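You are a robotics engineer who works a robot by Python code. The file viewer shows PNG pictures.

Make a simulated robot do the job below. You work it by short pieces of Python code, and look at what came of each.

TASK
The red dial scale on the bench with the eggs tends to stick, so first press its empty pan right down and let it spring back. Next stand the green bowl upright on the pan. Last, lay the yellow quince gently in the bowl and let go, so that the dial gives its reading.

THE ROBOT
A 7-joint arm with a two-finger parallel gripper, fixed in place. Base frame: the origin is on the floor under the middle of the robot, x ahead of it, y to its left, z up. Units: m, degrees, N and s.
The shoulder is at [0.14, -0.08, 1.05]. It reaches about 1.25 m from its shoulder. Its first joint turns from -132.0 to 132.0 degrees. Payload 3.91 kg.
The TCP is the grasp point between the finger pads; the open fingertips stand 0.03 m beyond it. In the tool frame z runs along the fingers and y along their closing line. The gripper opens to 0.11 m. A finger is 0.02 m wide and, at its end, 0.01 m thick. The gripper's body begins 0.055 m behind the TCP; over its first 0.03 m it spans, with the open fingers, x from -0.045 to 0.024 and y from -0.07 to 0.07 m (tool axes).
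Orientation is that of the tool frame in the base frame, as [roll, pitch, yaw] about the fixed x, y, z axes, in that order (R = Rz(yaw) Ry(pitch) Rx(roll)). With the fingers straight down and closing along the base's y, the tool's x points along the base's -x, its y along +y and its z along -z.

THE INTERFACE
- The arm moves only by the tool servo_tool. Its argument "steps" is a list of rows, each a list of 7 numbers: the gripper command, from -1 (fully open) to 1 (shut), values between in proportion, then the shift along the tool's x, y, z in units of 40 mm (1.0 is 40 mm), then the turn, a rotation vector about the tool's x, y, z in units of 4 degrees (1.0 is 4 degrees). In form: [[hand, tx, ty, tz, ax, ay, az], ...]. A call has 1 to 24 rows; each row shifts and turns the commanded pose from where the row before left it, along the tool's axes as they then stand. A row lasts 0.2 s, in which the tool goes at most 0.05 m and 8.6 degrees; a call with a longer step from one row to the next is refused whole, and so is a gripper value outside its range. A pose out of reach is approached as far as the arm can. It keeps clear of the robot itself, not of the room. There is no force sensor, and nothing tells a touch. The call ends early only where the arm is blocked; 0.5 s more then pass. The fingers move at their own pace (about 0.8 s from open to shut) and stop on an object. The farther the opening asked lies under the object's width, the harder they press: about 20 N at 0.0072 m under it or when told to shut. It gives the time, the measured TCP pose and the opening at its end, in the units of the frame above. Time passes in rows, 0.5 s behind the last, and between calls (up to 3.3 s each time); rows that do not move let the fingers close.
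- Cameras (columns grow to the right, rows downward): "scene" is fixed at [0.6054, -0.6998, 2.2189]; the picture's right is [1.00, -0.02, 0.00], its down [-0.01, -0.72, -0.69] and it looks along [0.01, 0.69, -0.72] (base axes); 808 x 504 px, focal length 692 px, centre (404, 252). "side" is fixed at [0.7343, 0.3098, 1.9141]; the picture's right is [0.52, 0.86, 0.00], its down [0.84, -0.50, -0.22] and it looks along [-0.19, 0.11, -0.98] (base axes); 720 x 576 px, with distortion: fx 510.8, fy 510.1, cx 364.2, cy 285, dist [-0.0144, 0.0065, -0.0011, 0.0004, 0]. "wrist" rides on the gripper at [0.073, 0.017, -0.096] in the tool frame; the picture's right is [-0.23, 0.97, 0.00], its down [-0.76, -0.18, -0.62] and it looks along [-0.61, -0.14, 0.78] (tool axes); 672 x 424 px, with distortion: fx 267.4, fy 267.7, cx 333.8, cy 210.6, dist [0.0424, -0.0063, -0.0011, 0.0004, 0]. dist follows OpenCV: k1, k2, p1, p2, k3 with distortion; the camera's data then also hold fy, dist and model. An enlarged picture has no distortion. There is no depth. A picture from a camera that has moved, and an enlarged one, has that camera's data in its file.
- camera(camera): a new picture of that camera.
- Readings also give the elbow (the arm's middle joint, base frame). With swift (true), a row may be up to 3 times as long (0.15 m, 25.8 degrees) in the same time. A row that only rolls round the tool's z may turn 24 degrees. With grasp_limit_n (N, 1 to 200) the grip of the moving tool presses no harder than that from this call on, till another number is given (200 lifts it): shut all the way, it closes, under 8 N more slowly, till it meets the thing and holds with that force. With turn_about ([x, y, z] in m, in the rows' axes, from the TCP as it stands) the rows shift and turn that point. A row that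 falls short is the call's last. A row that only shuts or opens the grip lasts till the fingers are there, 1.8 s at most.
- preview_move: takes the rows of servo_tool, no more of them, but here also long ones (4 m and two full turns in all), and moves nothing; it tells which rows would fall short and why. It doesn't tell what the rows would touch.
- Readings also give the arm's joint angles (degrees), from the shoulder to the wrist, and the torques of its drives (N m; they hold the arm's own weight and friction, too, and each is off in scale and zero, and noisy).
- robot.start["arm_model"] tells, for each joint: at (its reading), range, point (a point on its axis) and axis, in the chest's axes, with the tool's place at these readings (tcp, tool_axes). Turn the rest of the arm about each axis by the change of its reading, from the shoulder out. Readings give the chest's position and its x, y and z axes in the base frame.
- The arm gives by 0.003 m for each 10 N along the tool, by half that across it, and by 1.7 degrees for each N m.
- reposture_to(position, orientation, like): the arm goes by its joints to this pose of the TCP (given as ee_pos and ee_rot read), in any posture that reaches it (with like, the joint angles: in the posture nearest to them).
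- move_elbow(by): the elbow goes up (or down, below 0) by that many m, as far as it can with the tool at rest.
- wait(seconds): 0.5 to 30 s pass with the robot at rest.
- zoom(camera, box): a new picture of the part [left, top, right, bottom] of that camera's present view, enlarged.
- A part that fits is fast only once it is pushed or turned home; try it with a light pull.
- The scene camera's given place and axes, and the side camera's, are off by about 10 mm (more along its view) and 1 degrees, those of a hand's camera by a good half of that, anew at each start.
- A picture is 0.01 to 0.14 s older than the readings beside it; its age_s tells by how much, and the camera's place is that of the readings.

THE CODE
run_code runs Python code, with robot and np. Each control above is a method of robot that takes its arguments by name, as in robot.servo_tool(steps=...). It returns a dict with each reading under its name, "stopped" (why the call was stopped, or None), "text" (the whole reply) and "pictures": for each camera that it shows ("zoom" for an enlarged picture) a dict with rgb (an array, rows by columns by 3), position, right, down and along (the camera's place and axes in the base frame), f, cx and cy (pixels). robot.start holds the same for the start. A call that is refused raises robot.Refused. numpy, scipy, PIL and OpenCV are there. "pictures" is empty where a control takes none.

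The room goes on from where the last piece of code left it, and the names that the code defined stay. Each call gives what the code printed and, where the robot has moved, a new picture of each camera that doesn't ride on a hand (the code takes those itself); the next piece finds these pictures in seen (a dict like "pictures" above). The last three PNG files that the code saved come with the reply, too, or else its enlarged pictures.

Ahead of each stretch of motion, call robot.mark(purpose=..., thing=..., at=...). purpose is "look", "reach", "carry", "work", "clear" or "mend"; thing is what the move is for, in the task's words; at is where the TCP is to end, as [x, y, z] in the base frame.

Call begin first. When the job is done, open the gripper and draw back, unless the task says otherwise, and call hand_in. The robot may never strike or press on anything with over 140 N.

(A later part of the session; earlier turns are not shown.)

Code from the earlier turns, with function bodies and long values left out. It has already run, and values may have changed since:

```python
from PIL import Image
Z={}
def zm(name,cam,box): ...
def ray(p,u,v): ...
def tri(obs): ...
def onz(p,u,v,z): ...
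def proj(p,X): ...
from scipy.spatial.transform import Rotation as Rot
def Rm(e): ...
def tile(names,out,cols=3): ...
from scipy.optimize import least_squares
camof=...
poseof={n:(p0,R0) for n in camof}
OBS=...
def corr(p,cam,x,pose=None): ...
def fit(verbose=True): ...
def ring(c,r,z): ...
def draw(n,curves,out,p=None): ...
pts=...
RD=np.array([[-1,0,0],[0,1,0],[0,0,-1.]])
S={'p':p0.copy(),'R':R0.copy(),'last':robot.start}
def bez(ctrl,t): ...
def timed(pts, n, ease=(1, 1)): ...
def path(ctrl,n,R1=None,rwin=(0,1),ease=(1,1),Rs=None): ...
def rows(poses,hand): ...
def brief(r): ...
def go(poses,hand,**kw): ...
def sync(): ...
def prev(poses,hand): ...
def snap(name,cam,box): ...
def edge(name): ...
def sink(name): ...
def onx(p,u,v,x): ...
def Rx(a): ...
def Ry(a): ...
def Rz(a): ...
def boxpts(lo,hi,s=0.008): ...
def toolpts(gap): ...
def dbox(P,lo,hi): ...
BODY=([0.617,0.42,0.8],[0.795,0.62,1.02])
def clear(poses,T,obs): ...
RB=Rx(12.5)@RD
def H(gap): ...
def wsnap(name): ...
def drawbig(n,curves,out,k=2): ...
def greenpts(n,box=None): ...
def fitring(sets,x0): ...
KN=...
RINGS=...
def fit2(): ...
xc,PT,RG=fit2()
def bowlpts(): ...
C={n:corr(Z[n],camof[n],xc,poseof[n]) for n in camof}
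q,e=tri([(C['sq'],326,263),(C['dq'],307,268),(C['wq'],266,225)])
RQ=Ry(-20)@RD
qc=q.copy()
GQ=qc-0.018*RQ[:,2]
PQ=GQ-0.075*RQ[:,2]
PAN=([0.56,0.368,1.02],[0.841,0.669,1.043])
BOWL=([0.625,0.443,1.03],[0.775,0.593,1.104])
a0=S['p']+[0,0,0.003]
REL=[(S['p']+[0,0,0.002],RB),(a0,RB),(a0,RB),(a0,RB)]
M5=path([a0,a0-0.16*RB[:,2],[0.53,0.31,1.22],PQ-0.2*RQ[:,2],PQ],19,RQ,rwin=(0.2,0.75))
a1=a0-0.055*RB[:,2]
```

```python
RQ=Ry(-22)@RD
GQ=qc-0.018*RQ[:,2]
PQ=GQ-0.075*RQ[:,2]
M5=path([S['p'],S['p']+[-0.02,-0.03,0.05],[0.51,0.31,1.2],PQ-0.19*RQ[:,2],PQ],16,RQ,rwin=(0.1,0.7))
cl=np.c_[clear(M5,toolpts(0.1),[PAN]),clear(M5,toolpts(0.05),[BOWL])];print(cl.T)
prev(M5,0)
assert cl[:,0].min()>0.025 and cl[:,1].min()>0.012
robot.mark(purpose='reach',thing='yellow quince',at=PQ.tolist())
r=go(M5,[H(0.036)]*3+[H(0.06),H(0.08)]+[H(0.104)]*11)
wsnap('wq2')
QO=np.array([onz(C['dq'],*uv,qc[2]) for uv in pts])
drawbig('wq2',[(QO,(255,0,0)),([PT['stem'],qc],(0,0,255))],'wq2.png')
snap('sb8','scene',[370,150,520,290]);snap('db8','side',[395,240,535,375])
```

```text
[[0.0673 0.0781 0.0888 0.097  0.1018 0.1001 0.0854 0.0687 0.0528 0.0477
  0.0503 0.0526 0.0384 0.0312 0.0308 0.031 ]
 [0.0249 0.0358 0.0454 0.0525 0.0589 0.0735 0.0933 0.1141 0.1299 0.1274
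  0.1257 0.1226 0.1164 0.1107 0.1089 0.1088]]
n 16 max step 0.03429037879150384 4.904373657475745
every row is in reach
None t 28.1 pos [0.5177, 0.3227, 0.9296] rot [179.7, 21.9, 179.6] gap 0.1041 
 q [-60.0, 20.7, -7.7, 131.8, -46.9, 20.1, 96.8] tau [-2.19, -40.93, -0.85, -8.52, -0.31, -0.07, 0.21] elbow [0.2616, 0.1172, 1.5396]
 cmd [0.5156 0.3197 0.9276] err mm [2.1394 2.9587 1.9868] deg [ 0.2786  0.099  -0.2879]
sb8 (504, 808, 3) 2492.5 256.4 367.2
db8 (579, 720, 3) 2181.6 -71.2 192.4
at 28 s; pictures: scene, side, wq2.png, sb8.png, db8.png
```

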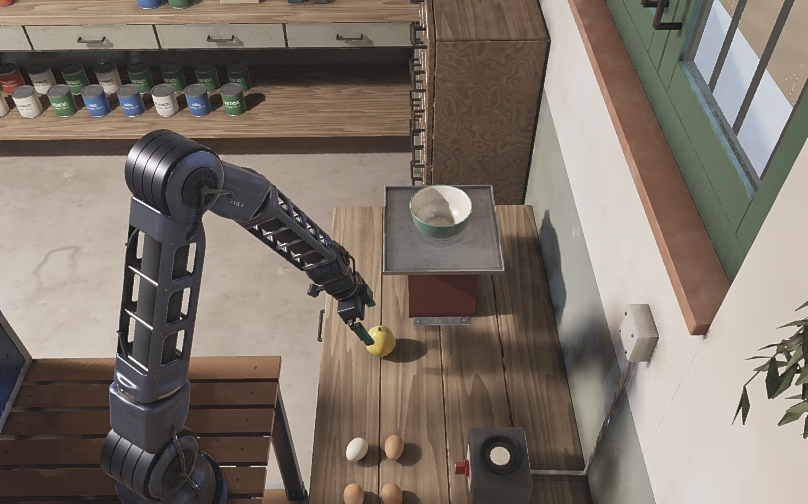

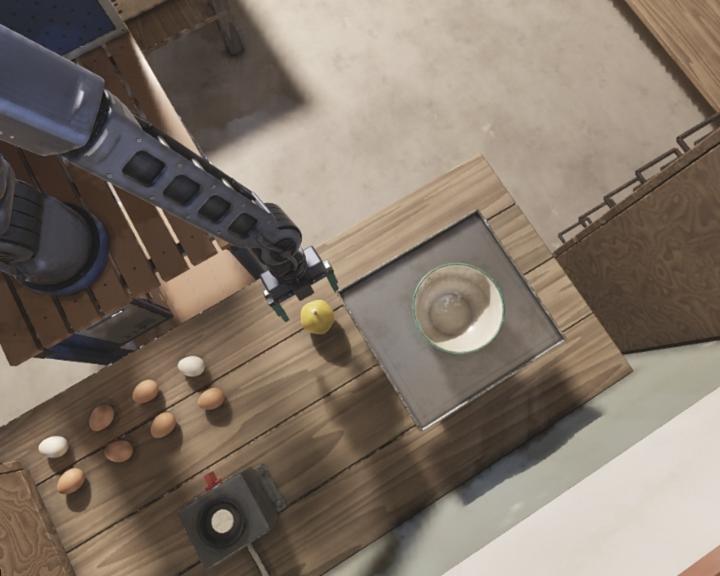

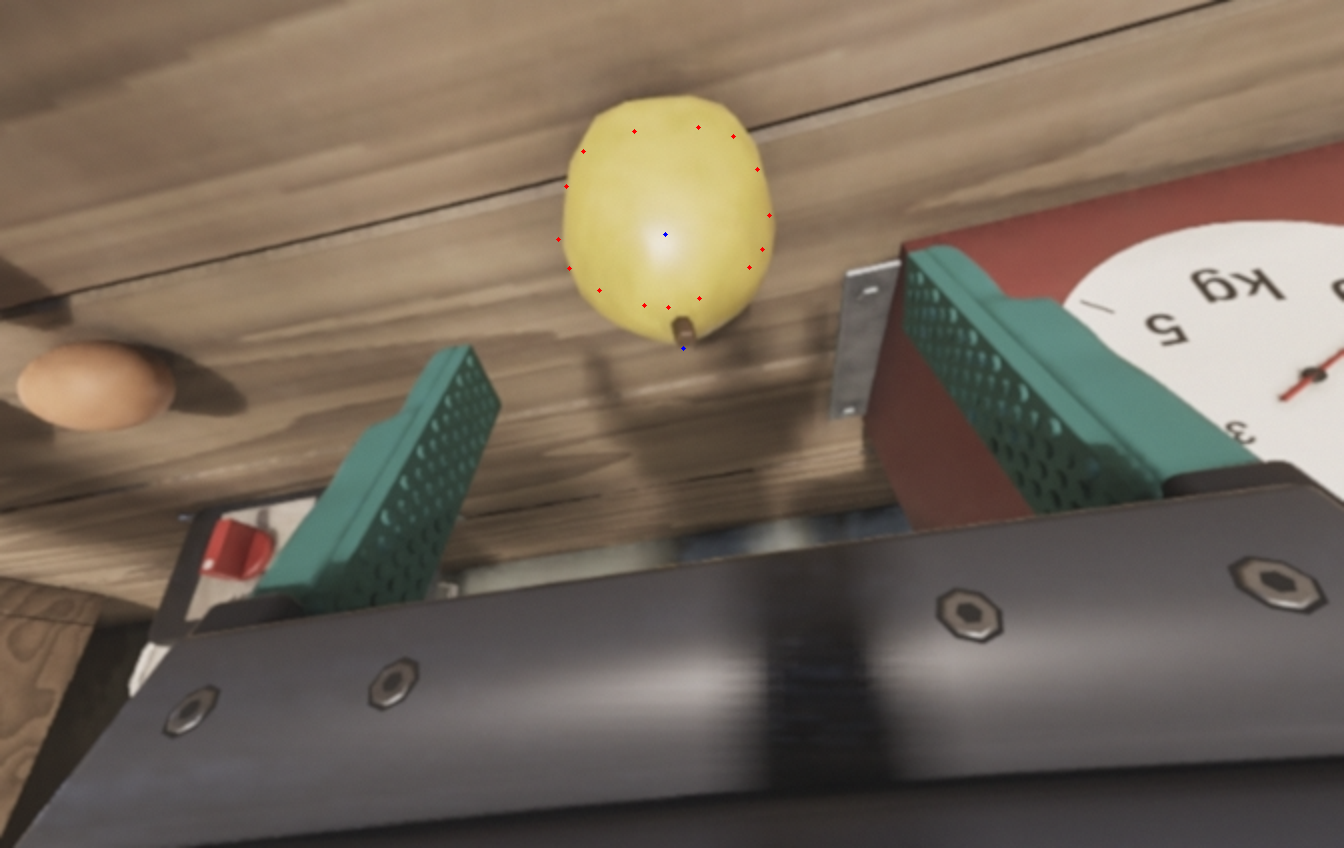

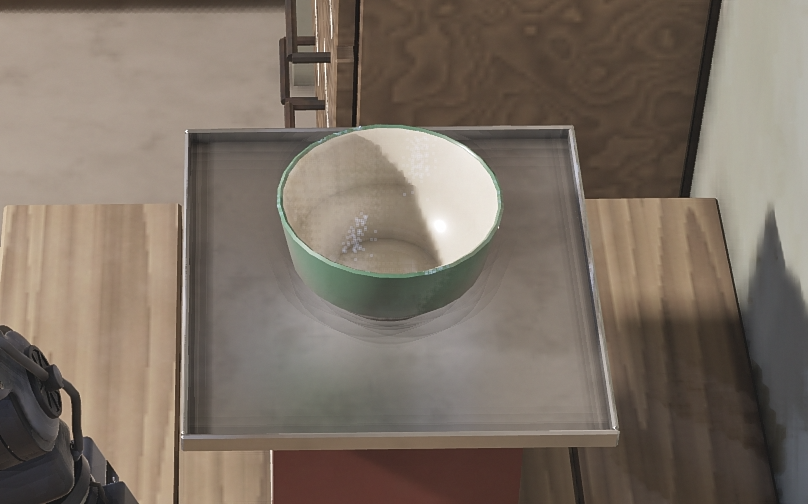

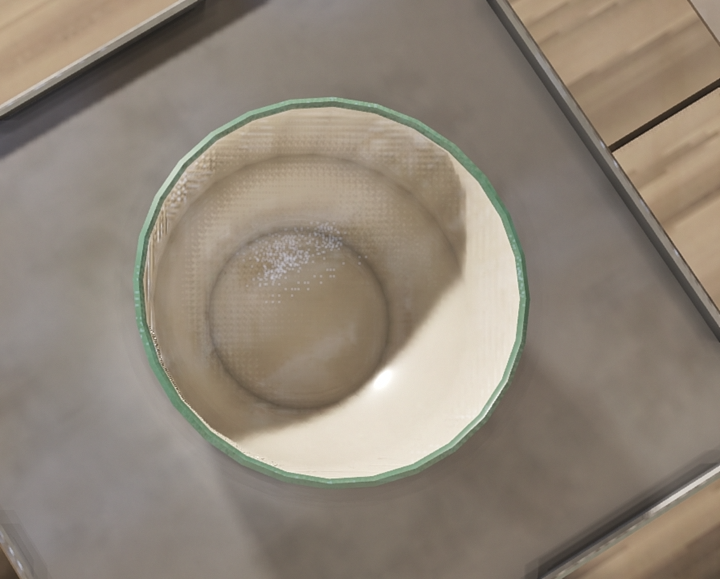

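```python
snap('wq3','wrist',[250,30,470,220])
snap('sq3','scene',[325,290,425,370])
snap('dq3','side',[250,240,360,350])
```

```text
wq3 (422, 672, 3) 606.4 277.9 401.1
sq3 (504, 808, 3) 4361.9 586.7 -239.4
dq3 (579, 720, 3) 2680.2 671.0 236.4
at 28 s; pictures: wq3.png, sq3.png, dq3.png
```

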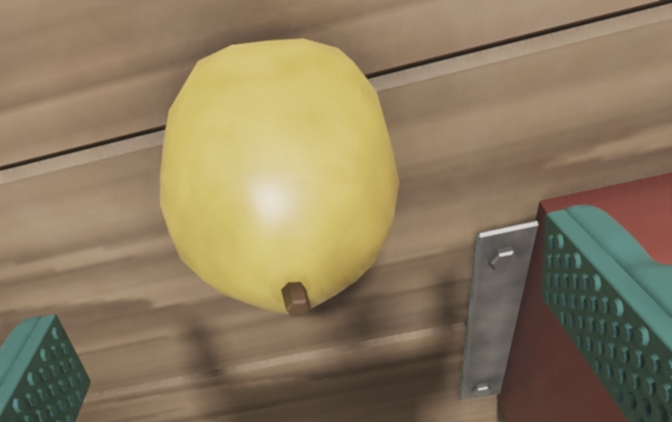

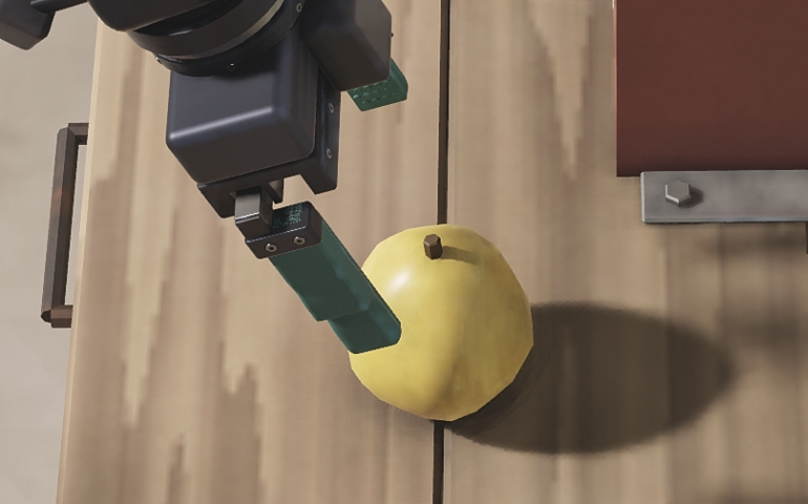

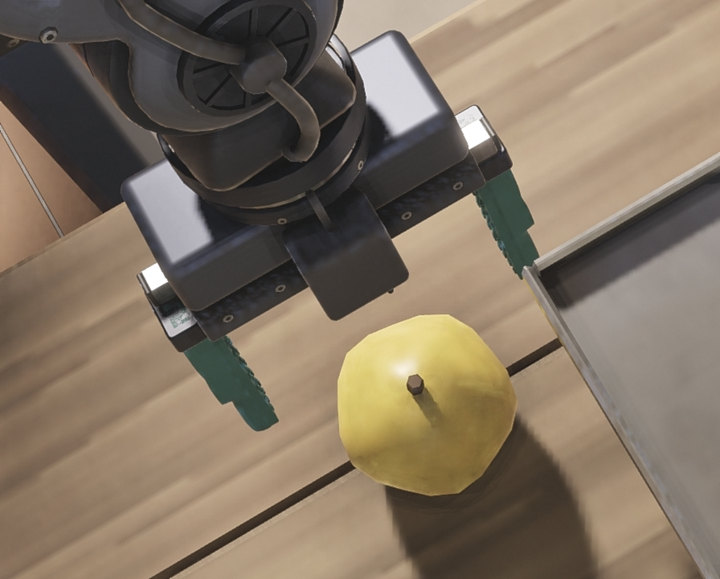

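```python
import inspect
OBS['stem'].append(('wq3',297,307));OBS['bolt'].append(('wq3',504,259));OBS['e2'].append(('wq2',48,192.5))
KN+=[('dq3',278,420,[-.01,-.053,.029]),('sq3',377,349,[0,-.060,.029]),('sq3',408,97,[-.01,.053,.029]),('wq3',55,315,[.01,-.053,.029]),('wq3',90,382,[-.01,-.053,.029]),('wq3',547,211,[.01,.053,.029])]
RINGS['rim2']=([0.70,0.518,1.10,0.0743],[('db8',[(134,285),(529,297),(330,97),(345,488),(180,162),(475,160),(200,435),(475,432)]),('sb8',[(276,200),(503,208),(380,124),(395,278),(310,145),(470,152),(310,255),(470,257)]),
   ('wb7',np.array([(765,5),(715,85),(680,170),(672,260),(690,345),(725,398),(1205,10),(1200,90),(1180,180),(1140,255),(1080,330),(1000,392)])/2)])
def fit3():
    names=list(OBS);rn=list(RINGS)
    X0=np.array([tri([(C[n],u,v) for n,u,v in OBS[k]])[0] for k in names]);nr=4*len(rn)
    grp={'wb':0,'wbz':0,'sb2':0,'wq2':1,'wq3':1,'sq3':1,'dq3':1,'wb7':2,'h_s':3,'p1s':4,'w0':5,'dial0':5,'wq':5,'wben':5,'wegg':5,'sf':5,'df':5};ng=36
    used={n for o in OBS.values() for n,_,_ in o}|{k[0] for k in KN}|{n for g in RINGS.values() for n,_ in g[1]}
    def cams(x,G):
        Cc={};PO={}
        for n in used:
            p,R=poseof[n];c=corr(Z[n],camof[n],x,poseof[n])
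            if n in grp:
                g=G[grp[n]];dR=Rot.from_rotvec(g[3:]).as_matrix()
                if camof[n]=='wrist':
                    c['position']=p+g[:3]+dR@(c['position']-p)
                    for k in('right','down','along'):c[k]=dR@c[k]
                p,R=p+g[:3],dR@R
            Cc[n]=c;PO[n]=(p,R)
        return Cc,PO
    def res(x,show=False):
        G=x[-ng:].reshape(-1,6);Cc,PO=cams(x,G)
        tipd=x[18:20];RG=x[20:20+nr].reshape(-1,4)
        X=dict(zip(names,x[20+nr:-ng].reshape(-1,3)));r=list((G/([.001]*3+[np.radians(.15)]*3)).ravel())
        B={'scene':692,'side':510,'wrist':267}
        for k in names:
            for n,u,v in OBS[k]:
                sg=2 if n in('wb','wq2') else (0.8 if n=='wq3' else 0.4)
                e=(proj(Cc[n],X[k])-[u,v])*B[camof[n]]/Cc[n]['f']/sg;r+=list(e)
                if show and np.abs(e).max()>1.5:print(k,n,e*sg)
        for n,u,v,t in KN:
            t=np.array(t,float)+[0,np.sign(t[1])*tipd[0],tipd[1]]
            Xk=PO[n][0]+PO[n][1]@t;d=np.linalg.norm(Xk-Cc[n]['position'])
            e=(proj(Cc[n],Xk)-[u,v])/Cc[n]['f']*d/0.001;r+=list(e)
            if show and np.abs(e).max()>1.3:print('kn',n,e)
        for k,g in zip(rn,RG):
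            for n,pts_ in RINGS[k][1]:
                e=[(np.linalg.norm(onz(Cc[n],*uv,g[2])[:2]-g[:2])-g[3])/(0.001 if 'rim' in k else 0.0015) for uv in pts_];r+=e
                if show and np.abs(e).max()>1.5:print(k,n,np.round(e,1))
        for g in RG[1:3]:r+=list((g[:2]-RG[0][:2])/0.0003)
        r.append((RG[3][3]-RG[0][3])/0.0002)
        for cam,i,s in(('scene',0,1),('side',6,1),('wrist',12,.55)):
            r+=list(x[i:i+3]/(0.009*s))+list(x[i+3:i+6]/(np.radians(.8)*s))
        r+=list(tipd/0.002)
        zs=[X[k][2] for k in('pA','pB','pC','pD')];r+=list((zs-np.mean(zs))/0.0007)
        zs=[X[k][2] for k in('bA','bB','g1')];r+=list((zs-np.mean(zs))/0.001)
        zs=[X['e%d'%k][2] for k in range(1,9)];r+=list((zs-np.mean(zs))/0.0015)
        r.append((np.mean(zs)-X['bA'][2]-0.021)/0.002)
        return np.array(r)
    s=least_squares(res,np.r_[xc,0,0,np.ravel([RINGS[k][0] for k in rn]),X0.ravel(),np.zeros(ng)])
    res(s.x,True);print('cost',s.cost)
    for i in(0,6,12):print(s.x[i:i+3],np.degrees(s.x[i+3:i+6]))
    print(s.x[18:20]);RG=dict(zip(rn,s.x[20:20+nr].reshape(-1,4)));print(RG)
    P=dict(zip(names,s.x[20+nr:-ng].reshape(-1,3)))
    for k in('pA','pC','pD','stem','bA','bB','e2','bolt'):print(k,P[k])
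    G=s.x[-ng:].reshape(-1,6);print('pose fix now',G[1])
    return s.x[:18],P,RG,cams(s.x,G)[0]
xc,PT,RG,Cc=fit3()
C={n:corr(Z[n],camof[n],xc,poseof[n]) for n in camof};C.update(Cc)
q,e=tri([(C['sq'],326,263),(C['dq'],307,268),(C['wq'],266,225),(C['wq3'],279,175)]);print('quince',q,e)
```

```text
kn sb2 [-0.8085 -1.549 ]
rim wb [ 0.6  1.   0.7 -0.1 -0.2 -0.2  0.   0.3 -1.1 -0.7  0.2  1.2  1.9  1.
 -0.8 -1.5]
rim2 sb8 [ 0.1  0.5  0.9 -0.1  0.  -1.8  0.4  0.1]
rim2 wb7 [ 0.4  0.5  1.2  0.1 -0.7 -1.1 -1.3 -1.6  0.8  1.3  1.4 -0.6]
cost 52.364520036212554
[-0.0071  0.0083 -0.0002] [-0.394   0.2793  0.3592]
[-0.0005  0.0063 -0.001 ] [ 0.0423 -0.6415 -0.2276]
[-0.0066 -0.0073  0.0056] [-0.011  -0.0127 -0.4937]
[ 0.0002 -0.0008]
{'rim': array([0.8981, 0.3038, 0.8772, 0.0745]), 'floor': array([0.8981, 0.3038, 0.8064, 0.0368]), 'mid': array([0.8981, 0.3038, 0.834 , 0.0622]), 'rim2': array([0.6982, 0.5212, 1.1026, 0.0746])}
pA [0.5617 0.6679 1.04  ]
pC [0.5607 0.3704 1.0409]
pD [0.8384 0.3692 1.0407]
stem [0.5477 0.3215 0.8898]
bA [0.4038 0.8461 0.8026]
bB [0.999  0.8423 0.8027]
e2 [0.5803 0.044  0.824 ]
bolt [0.6451 0.4061 0.8094]
pose fix now [ 0.0004 -0.0003  0.0008  0.0004 -0.0011 -0.0007]
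quince [0.5493 0.3206 0.8382] [0.0003, 0.0003, 0.0012, 0.001]
at 28 s; pictures: none, as the robot has not moved
```

```python
bias=np.array([0.0018,0.0024,0.0018])
qc=q.copy()
GQ=qc-0.018*RQ[:,2]
robot.mark(purpose='reach',thing='yellow quince',at=GQ.tolist())
M6=path([S['p'],GQ-bias-0.035*RQ[:,2],GQ-bias],6)
r=go(M6+[M6[-1]]*2,[H(0.104)]*6+[H(0.09),1],grasp_limit_n=12)
rQ=r
wsnap('wq4');Image.fromarray(Z['wq4']['rgb']).resize((1344,848),Image.BICUBIC).save('wq4.png')
snap('sq4','scene',[325,290,425,370]);snap('dq4','side',[260,255,370,365])
```

```text
None t 32.2 pos [0.5415, 0.3215, 0.8535] rot [179.7, 22.2, 179.6] gap 0.0703 
 q [-66.9, 30.8, -18.1, 130.7, -55.2, 10.0, 106.4] tau [-1.59, -49.48, -3.83, -7.24, -0.25, 0.02, 0.19] elbow [0.2784, 0.2046, 1.4925]
 cmd [0.5407 0.3182 0.8531] err mm [0.7615 3.2972 0.4158] deg [ 0.2773 -0.201  -0.2871]
sq4 (504, 808, 3) 4361.9 586.7 -239.4
dq4 (579, 720, 3) 2678.3 618.2 157.5
at 32 s; pictures: scene, side, wq4.png, sq4.png, dq4.png
```

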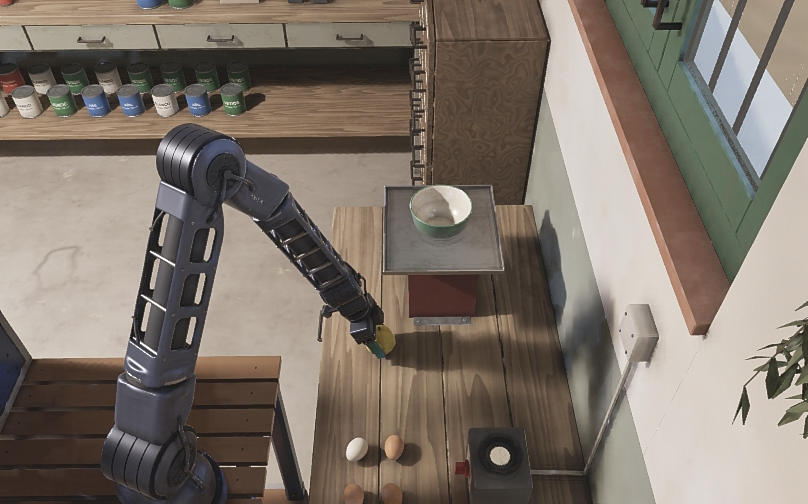

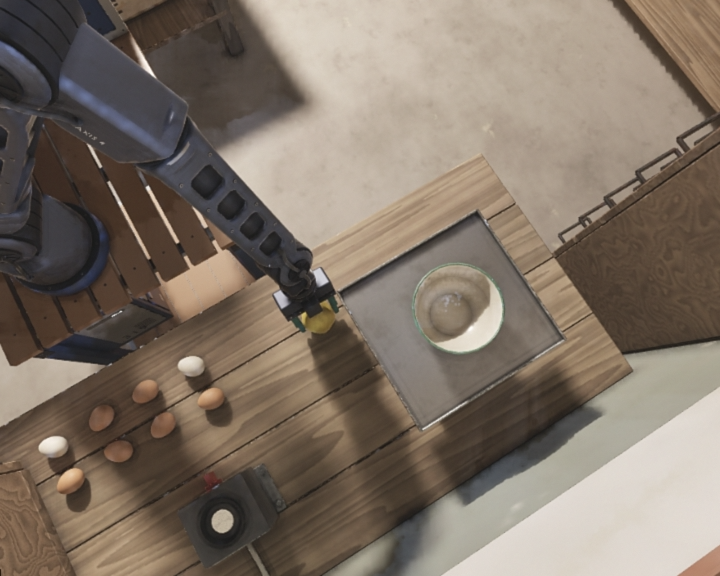

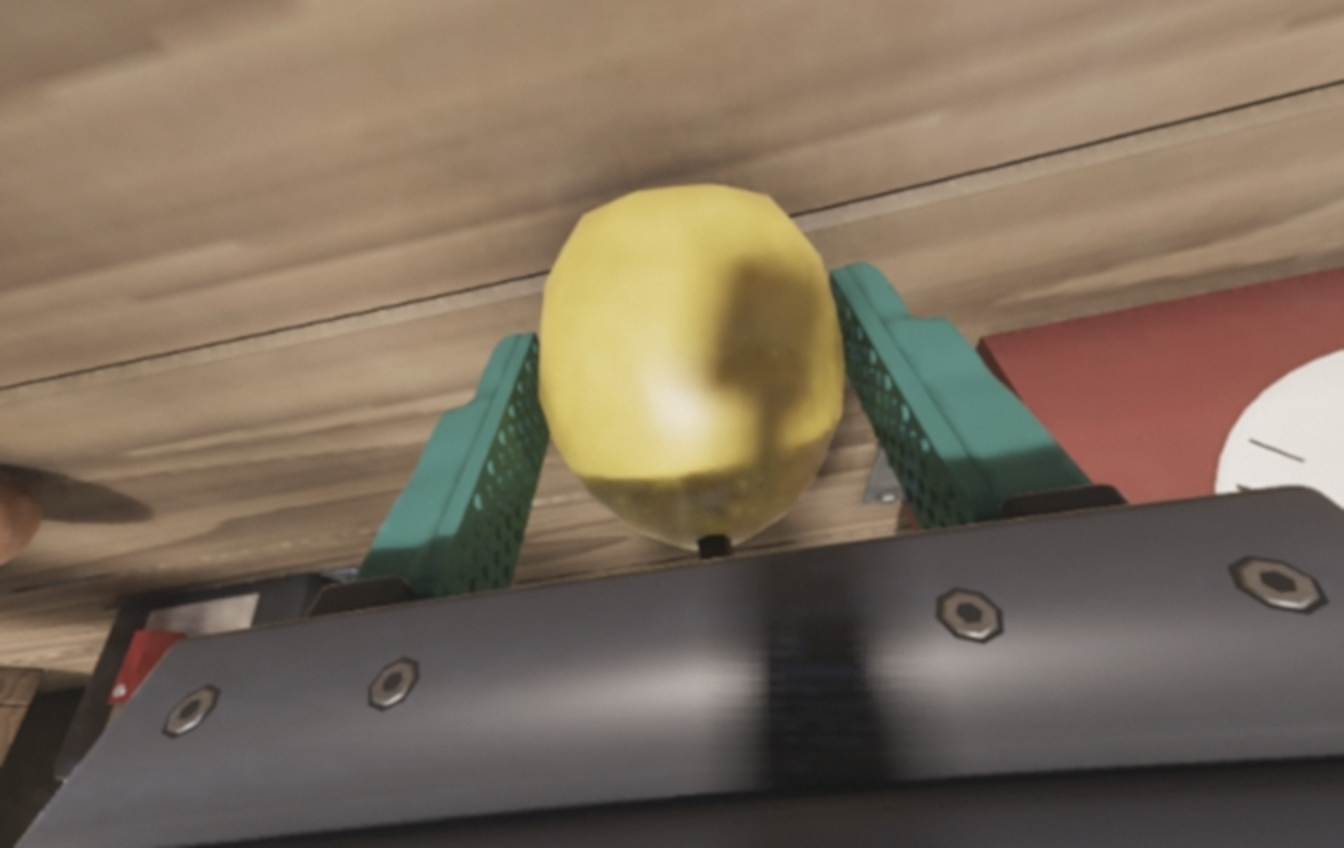

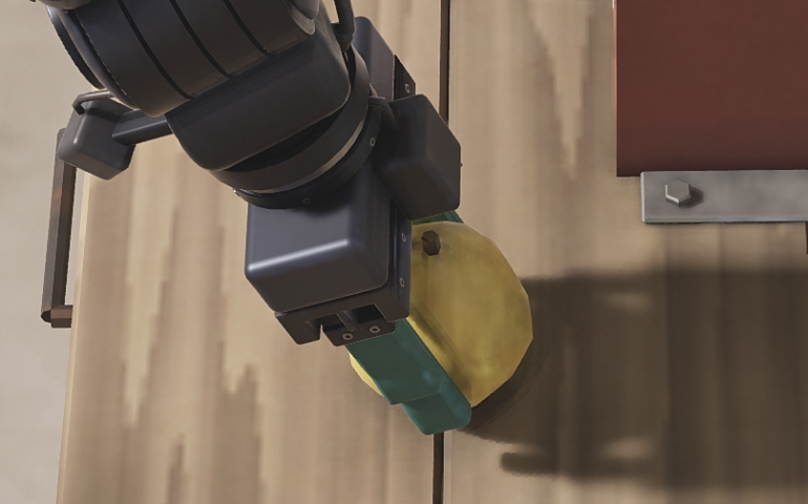

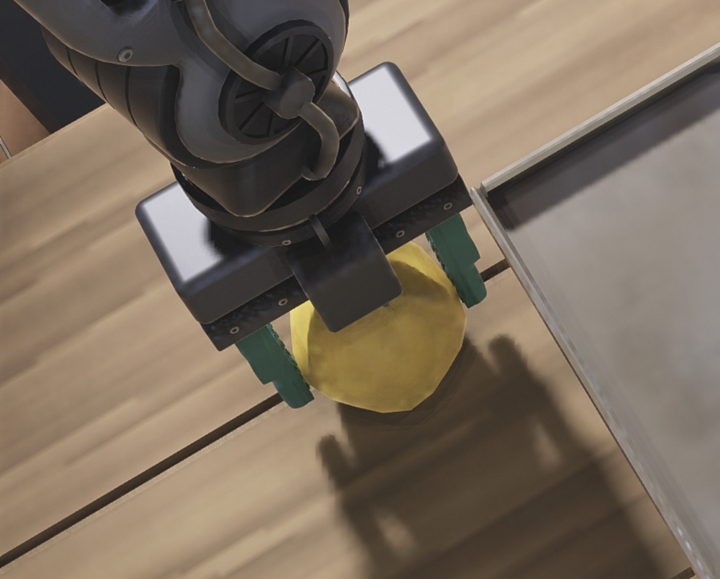

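```python
b2=RG['rim2'][:2];fz=1.0318
TQ=np.array([0.6894,0.5177,1.0823])
HQ=TQ+[0,0,0.012]
u=np.random.default_rng(0).normal(size=(600,3));u/=np.linalg.norm(u,axis=1)[:,None]
QP=(u*0.038+(qc-S['p']-bias))@RQ
prof=np.array([[0,0],[0.0368,0],[0.0622,0.0276],[0.0715,0.0708],[0.0745,0.0708],[0.066,0.027]])
PF=np.vstack([np.linspace(a,b,40) for a,b in zip(prof[:-1],prof[1:])])
from scipy.spatial import cKDTree
KT=cKDTree(PF)
def dbowl(P):return KT.query(np.c_[np.linalg.norm(P[:,:2]-b2,axis=1),P[:,2]-fz])[0].min()
M7=path([S['p'],S['p']-0.13*RQ[:,2],[0.43,0.29,1.17],[0.55,0.38,1.36],[*TQ[:2],1.33],HQ],24,ease=(.8,1.1))
T7=toolpts(0.071)
print(np.c_[[p for p,_ in M7],clear(M7,T7,[PAN]),clear(M7,QP,[PAN]),[dbowl(p+bias+T7@R.T) for p,R in M7],[dbowl(p+bias+QP@R.T) for p,R in M7]])
for g in(0.071,0.078,0.082,0.086):print(g,dbowl(TQ+bias+toolpts(g)@RQ.T))
prev(M7,1)
```

```text
[[0.5384 0.3182 0.8589 0.0204 0.1473 0.1503 0.2458]
 [0.532  0.3179 0.8755 0.0202 0.1322 0.1503 0.2362]
 [0.5227 0.3172 0.9015 0.0285 0.1097 0.1519 0.2228]
 [0.5127 0.3165 0.9343 0.031  0.0836 0.1535 0.2081]
 [0.5041 0.3163 0.9707 0.0348 0.0593 0.1513 0.1947]
 [0.498  0.3174 1.0079 0.0521 0.0422 0.1483 0.1841]
 [0.4949 0.3202 1.0454 0.0446 0.0377 0.1476 0.1758]
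 [0.4951 0.3249 1.0829 0.0471 0.0384 0.1526 0.1653]
 [0.4989 0.332  1.1197 0.0665 0.0511 0.1515 0.1547]
 [0.5064 0.3418 1.1554 0.0943 0.072  0.1427 0.1465]
 [0.518  0.3546 1.1889 0.1211 0.0966 0.1382 0.1401]
 [0.534  0.3707 1.2191 0.1465 0.1226 0.1374 0.1354]
 [0.5543 0.3903 1.244  0.1695 0.1463 0.1393 0.1311]
 [0.5786 0.4133 1.2612 0.1867 0.1636 0.1403 0.1259]
 [0.6057 0.4386 1.2672 0.1927 0.1695 0.1364 0.1174]
 [0.6325 0.4636 1.2592 0.1846 0.1615 0.127  0.1039]
 [0.655  0.4847 1.2381 0.1635 0.1404 0.1059 0.0847]
 [0.6708 0.4997 1.2093 0.1348 0.1117 0.077  0.0641]
 [0.6805 0.509  1.1788 0.1043 0.0811 0.0484 0.0465]
 [0.6858 0.5142 1.1505 0.0759 0.0528 0.0267 0.0353]
 [0.6883 0.5166 1.1267 0.0521 0.029  0.0207 0.0314]
 [0.6892 0.5175 1.1089 0.0343 0.0112 0.0124 0.0242]
 [0.6894 0.5177 1.0979 0.0234 0.0003 0.0087 0.0133]
 [0.6894 0.5177 1.0943 0.0197 0.     0.008  0.0096]]
0.071 0.005476554478808754
0.078 0.002211326838022493
0.082 0.0005355478690287132
0.086 0.00031557042314247233
n 24 max step 0.03774614594618774 0.0
every row is in reach
at 32 s; pictures: scene, side
```

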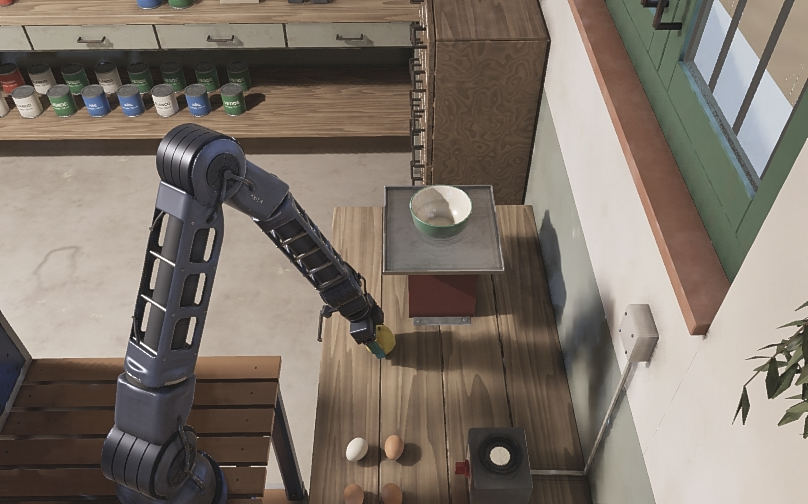

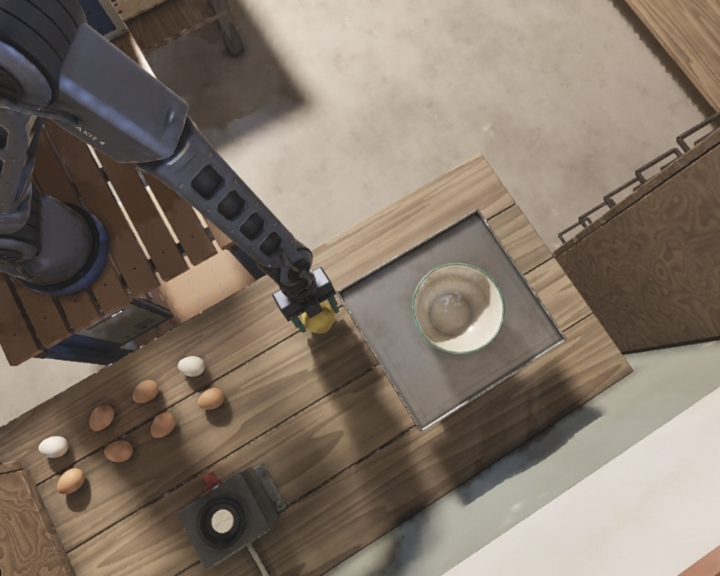

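```python
def toolpts2(gap):
    g=gap/2
    return np.vstack([boxpts([-.01,g,.005],[.01,g+.01,.029],.003),boxpts([-.01,-g-.01,.005],[.01,-g,.029],.003),boxpts([-.011,g,-.045],[.011,g+.017,.005],.003),boxpts([-.011,-g-.017,-.045],[.011,-g,.005],.003),boxpts([-.012,-g-.022,-.06],[.012,g+.022,-.043],.004),
      boxpts([-.045,-.07,-.125],[.024,.07,-.055]),boxpts([0,-.01,-.14],[.10,.045,-.08])])
for dx in(0,.003,.006,.009):print(dx,[round(dbowl(TQ+[dx,0,0]+bias+toolpts2(g)@RQ.T),4) for g in(0.071,0.078,0.082,0.086)])
TQ=np.array([0.6925,0.5180,1.0823])
robot.mark(purpose='carry',thing='yellow quince',at=(TQ+bias).tolist())
r=go(path([S['p'],S['p']+[-0.002,0,0.02],S['p']+[-0.009,0,0.03]],4),1)
wsnap('wq5')
Image.fromarray(np.vstack([Z['wq4']['rgb'],Z['wq5']['rgb']])).save('wq5.png')
```

```text
0 [np.float64(0.0072), np.float64(0.0046), np.float64(0.0032), np.float64(0.0017)]
0.003 [np.float64(0.0074), np.float64(0.0048), np.float64(0.0034), np.float64(0.0019)]
0.006 [np.float64(0.0074), np.float64(0.0049), np.float64(0.0034), np.float64(0.0019)]
0.009 [np.float64(0.0073), np.float64(0.0048), np.float64(0.0033), np.float64(0.0018)]
None t 34.2 pos [0.5341, 0.3209, 0.8835] rot [179.8, 22.2, 179.6] gap 0.0703 
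 q [-64.3, 26.6, -14.2, 131.4, -52.3, 14.1, 102.6] tau [-1.33, -46.48, -2.87, -8.7, -0.35, -0.09, 0.11] elbow [0.2712, 0.1701, 1.5104]
 cmd [0.5317 0.3182 0.8831] err mm [2.3615 2.6972 0.4158] deg [ 0.1846 -0.2006 -0.3248]
at 34 s; pictures: scene, side, wq5.png
```

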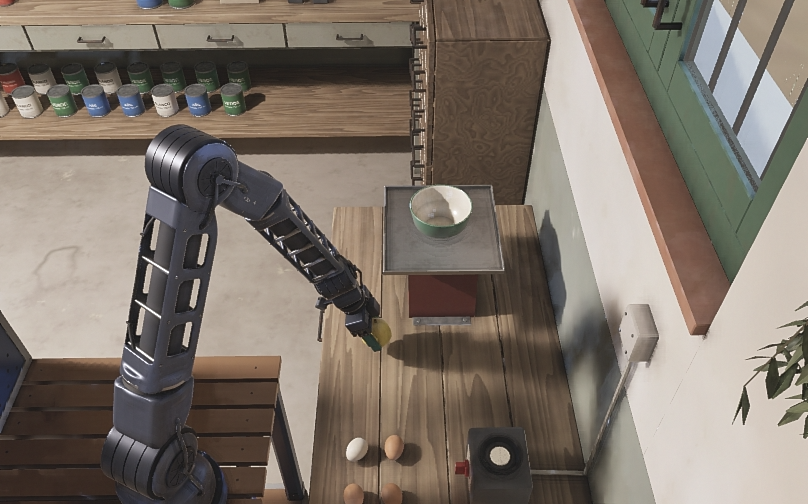

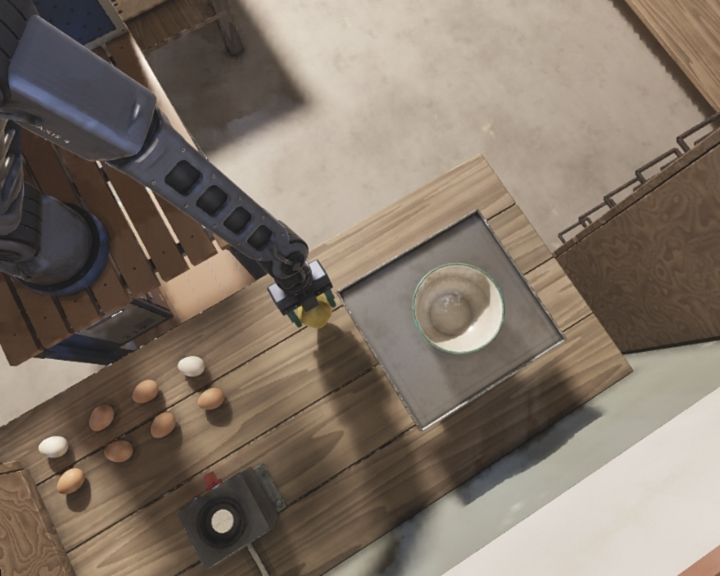

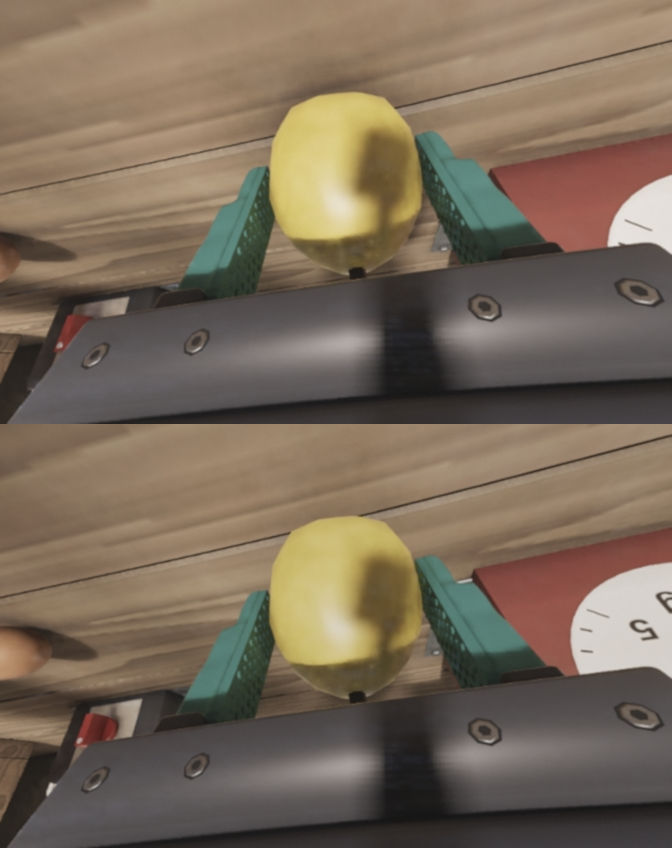

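```python
HQ=TQ+[0,0,0.015]
M7=path([S['p'],S['p']-0.11*RQ[:,2],[0.435,0.29,1.15],[0.55,0.38,1.31],[*TQ[:2],1.30],HQ],22,ease=(.8,1.15))
cl=np.c_[clear(M7,T7,[PAN]),clear(M7,QP,[PAN]),[dbowl(p+bias+toolpts2(.071)@R.T) for p,R in M7],[dbowl(p+bias+QP@R.T) for p,R in M7]]
print(cl.T);prev(M7,1)
assert cl[:,0].min()>0.018 and cl[:16,1].min()>0.03 and cl[:,2].min()>0.008 and cl[:19,3].min()>0.02
r=go(M7,1)
sink('p11')
wsnap('wq6')
drawbig('wq6',[(ring(b2,0.0746,1.1026),(255,0,0))],'wq6.png')
snap('sq6','scene',[385,160,495,260]);snap('dq6','side',[395,240,535,375])
```

```text
[[0.0219 0.0288 0.0307 0.035  0.0508 0.0457 0.0458 0.0604 0.0848 0.1081
  0.1298 0.1492 0.1617 0.1643 0.1548 0.1341 0.107  0.0796 0.0558 0.0377
  0.0265 0.0227]
 [0.1195 0.1046 0.0835 0.0614 0.0447 0.0388 0.0369 0.0457 0.0622 0.0834
  0.1063 0.1261 0.1386 0.1412 0.1317 0.111  0.0839 0.0565 0.0326 0.0145
  0.0034 0.    ]
 [0.1538 0.1538 0.153  0.1521 0.15   0.1484 0.1511 0.1509 0.1375 0.1269
  0.1197 0.1159 0.1126 0.1076 0.0998 0.0772 0.0512 0.0299 0.0223 0.0166
  0.0146 0.0138]
 [0.2275 0.2191 0.2078 0.1963 0.1862 0.1777 0.1664 0.1529 0.1401 0.1282
  0.1169 0.1066 0.0967 0.0863 0.0741 0.0597 0.0462 0.0367 0.032  0.0275
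  0.0164 0.0126]]
n 22 max step 0.03696885578566896 0.0
every row is in reach
None t 39.0 pos [0.6944, 0.5189, 1.0975] rot [179.7, 22.1, 179.7] gap 0.0703 
 q [-52.5, 30.1, -1.4, 89.5, -22.1, 48.2, 64.7] tau [-1.18, -62.25, -0.4, -15.79, -0.72, -0.3, 0.17] elbow [0.3275, 0.164, 1.4965]
 cmd [0.6925 0.518  1.0973] err mm [1.9 0.9 0.2] deg [ 0.2778 -0.1007 -0.1874]
p11 (504, 808, 3) 9323.8 430.9 -37.5
pan down mm 1.19
sq6 (504, 808, 3) 3489.5 222.6 463.7
dq6 (579, 720, 3) 2181.6 -71.2 192.4
at 39 s; pictures: scene, side, wq6.png, sq6.png, dq6.png
```

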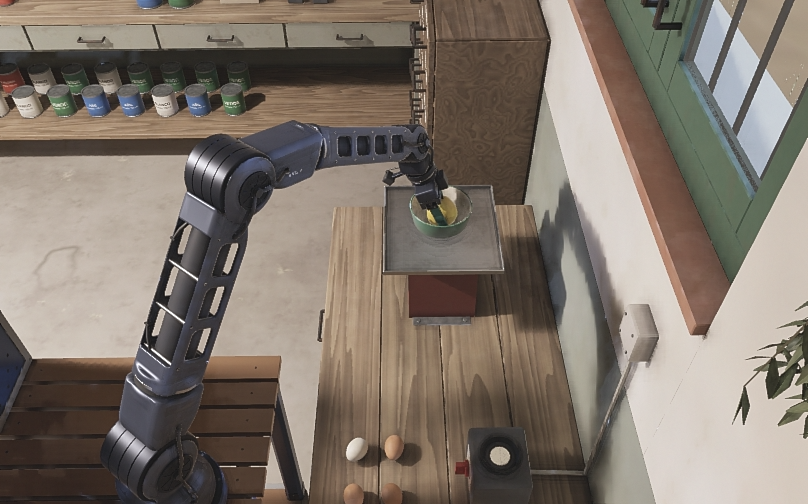

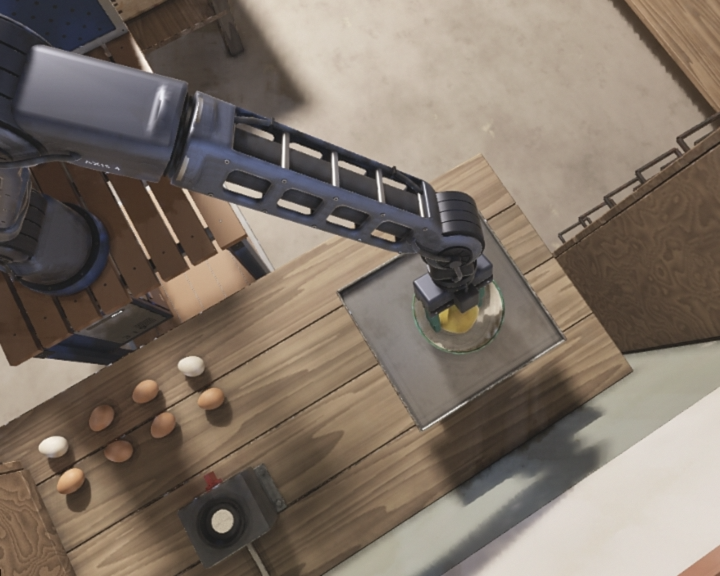

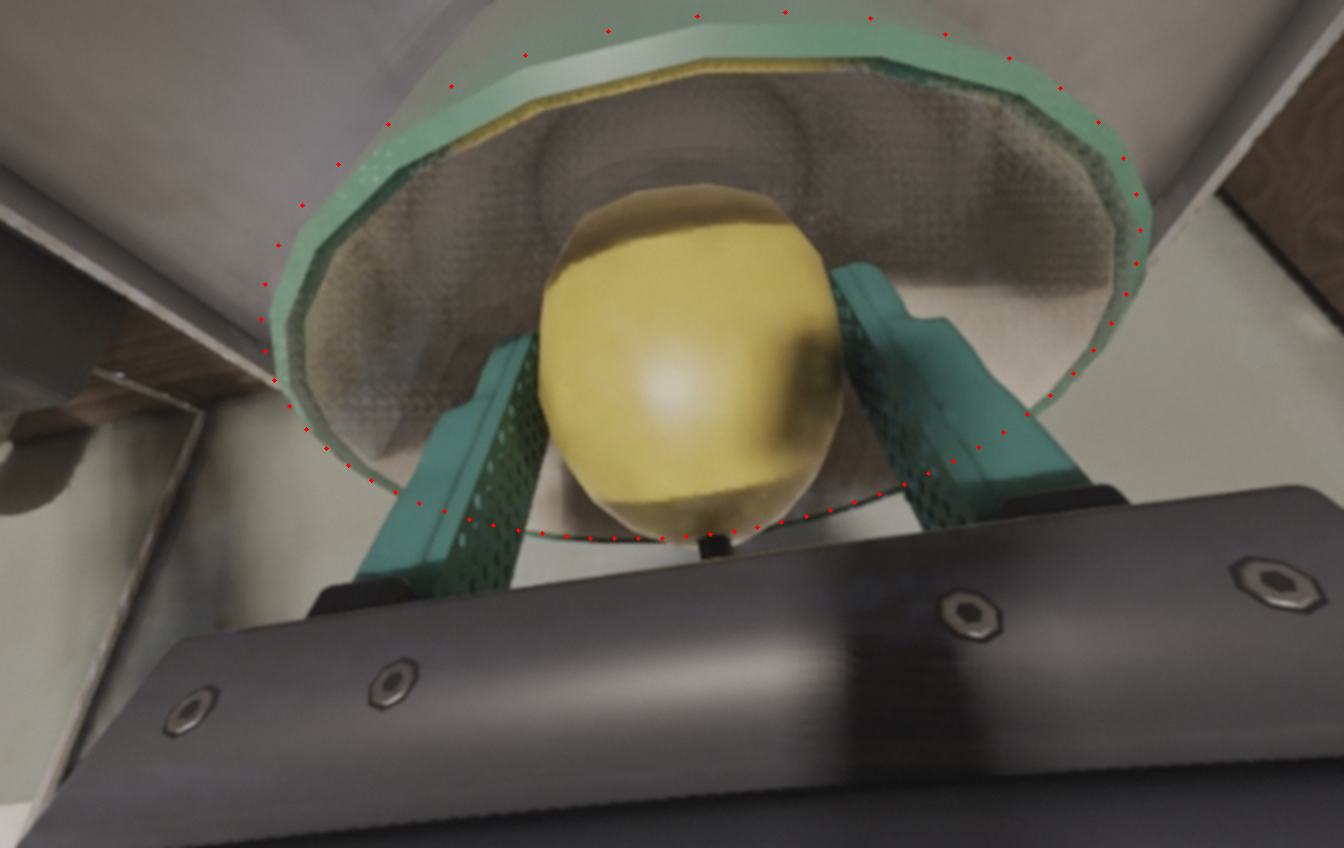

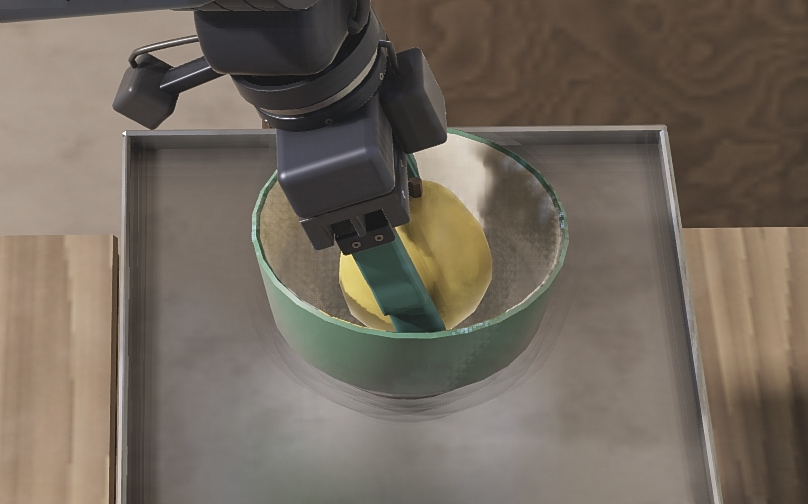

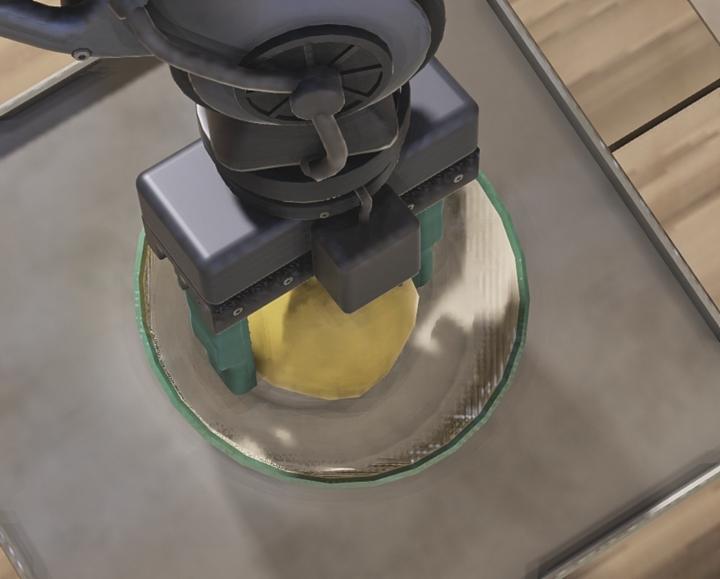

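```python
r=go(path([S['p'],[0.6925,0.520,1.0825]],6,ease=(.6,1.6)),1)
sink('p12')
wsnap('wq7')
Image.fromarray(np.vstack([Z['wq6']['rgb'],Z['wq7']['rgb']])).save('wq7.png')
```

```text
None t 40.6 pos [0.6947, 0.5216, 1.0827] rot [179.8, 22.1, 179.7] gap 0.0703 
 q [-52.7, 30.9, -1.6, 90.0, -22.4, 47.1, 65.3] tau [-1.47, -61.16, -0.28, -15.75, -0.61, -0.18, 0.08] elbow [0.3343, 0.1696, 1.4925]
 cmd [0.6925 0.52   1.0825] err mm [2.2 1.6 0.2] deg [ 0.1851 -0.1005 -0.2249]
p12 (504, 808, 3) 9323.8 430.9 -37.5
pan down mm 1.49
at 41 s; pictures: scene, side, p12.png, wq7.png
```

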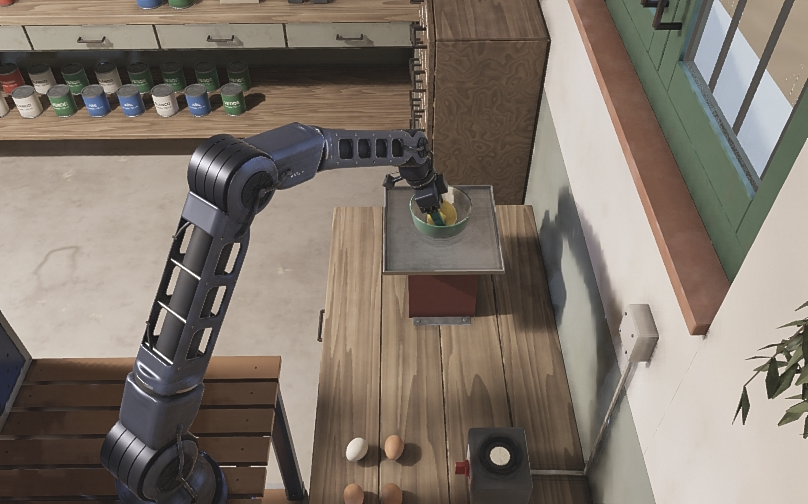

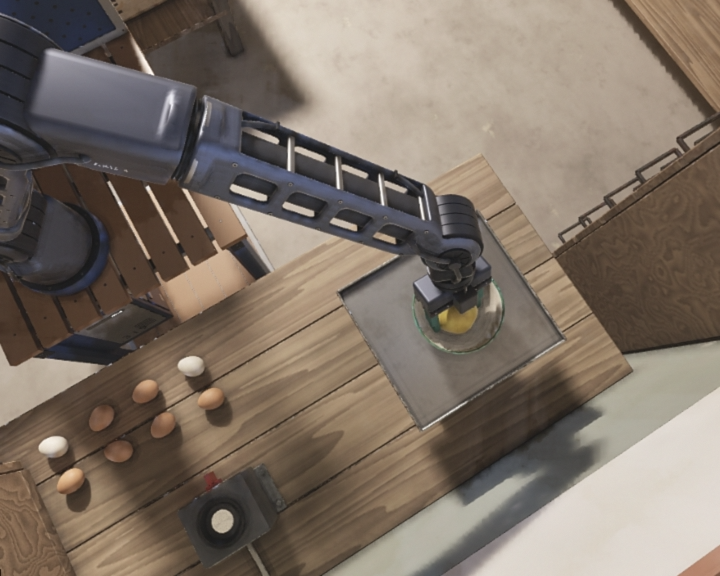

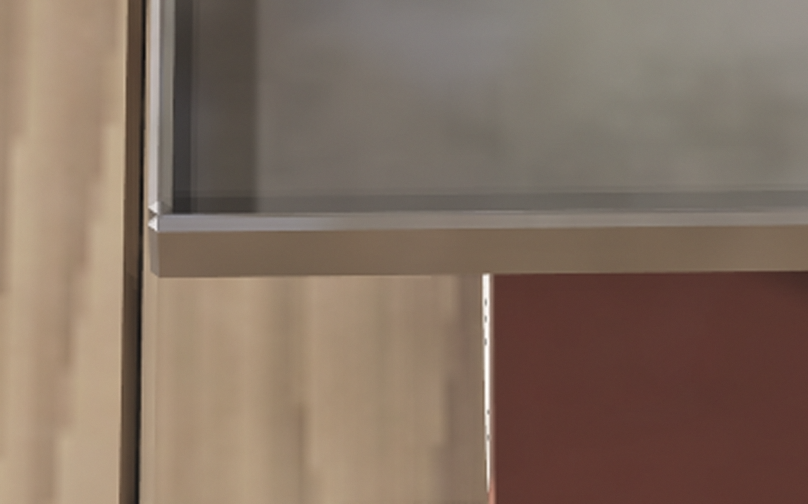

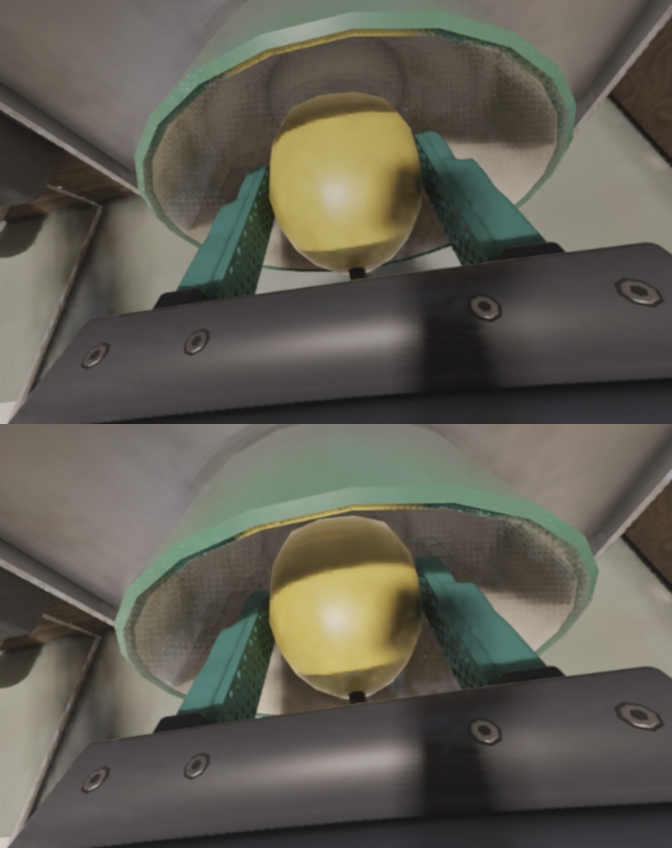

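```python
b0=S['p']+[0,0,-0.001]
END=np.array([0.49,0.52,1.21])
M8=path([b0,b0+[-0.005,0,0.12],[0.66,0.52,1.22],END],12,ease=(1.3,1))
print(np.array([[dbowl(p+bias+toolpts2(.081)@R.T) for p,R in M8]]),np.array([p for p,_ in M8]))
robot.mark(purpose='clear',thing='yellow quince',at=END.tolist())
r=go([(b0,RQ)]*5+M8,[1]+[H(0.081)]*10+[H(0.095)]+[-1]*5)
sink('p13')
wsnap('wf');Image.fromarray(Z['wf']['rgb']).resize((1344,848),Image.BICUBIC).save('wf.png')
snap('sf2','scene',[370,150,520,290]);snap('df2','side',[395,240,535,375])
```

```text
[[0.0067 0.0102 0.019  0.0347 0.0567 0.0714 0.0816 0.0948 0.1093 0.1262
  0.1394 0.1444]] [[0.6922 0.52   1.0878]
 [0.6911 0.52   1.1055]
 [0.6879 0.52   1.1316]
 [0.6799 0.52   1.1612]
 [0.6627 0.52   1.1871]
 [0.6358 0.52   1.2028]
 [0.6053 0.52   1.2097]
 [0.5741 0.52   1.2121]
 [0.543  0.52   1.2122]
 [0.5155 0.52   1.2113]
 [0.4966 0.52   1.2104]
 [0.49   0.52   1.21  ]]
None t 44.9 pos [0.4913, 0.5235, 1.2107] rot [179.6, 22.2, 179.7] gap 0.11 
 q [-63.8, 15.5, 2.0, 98.1, -24.2, 59.0, 77.2] tau [-0.53, -45.68, 0.06, -15.57, -0.45, -0.07, 0.16] elbow [0.2228, 0.0893, 1.5587]
 cmd [0.49 0.52 1.21] err mm [1.3 3.5 0.7] deg [ 0.3701 -0.201  -0.1495]
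p13 (504, 808, 3) 9323.8 430.9 -37.5
pan down mm 2.17
sf2 (504, 808, 3) 2492.5 256.4 367.2
df2 (579, 720, 3) 2181.6 -71.2 192.4
at 45 s; pictures: scene, side, wf.png, sf2.png, df2.png
```

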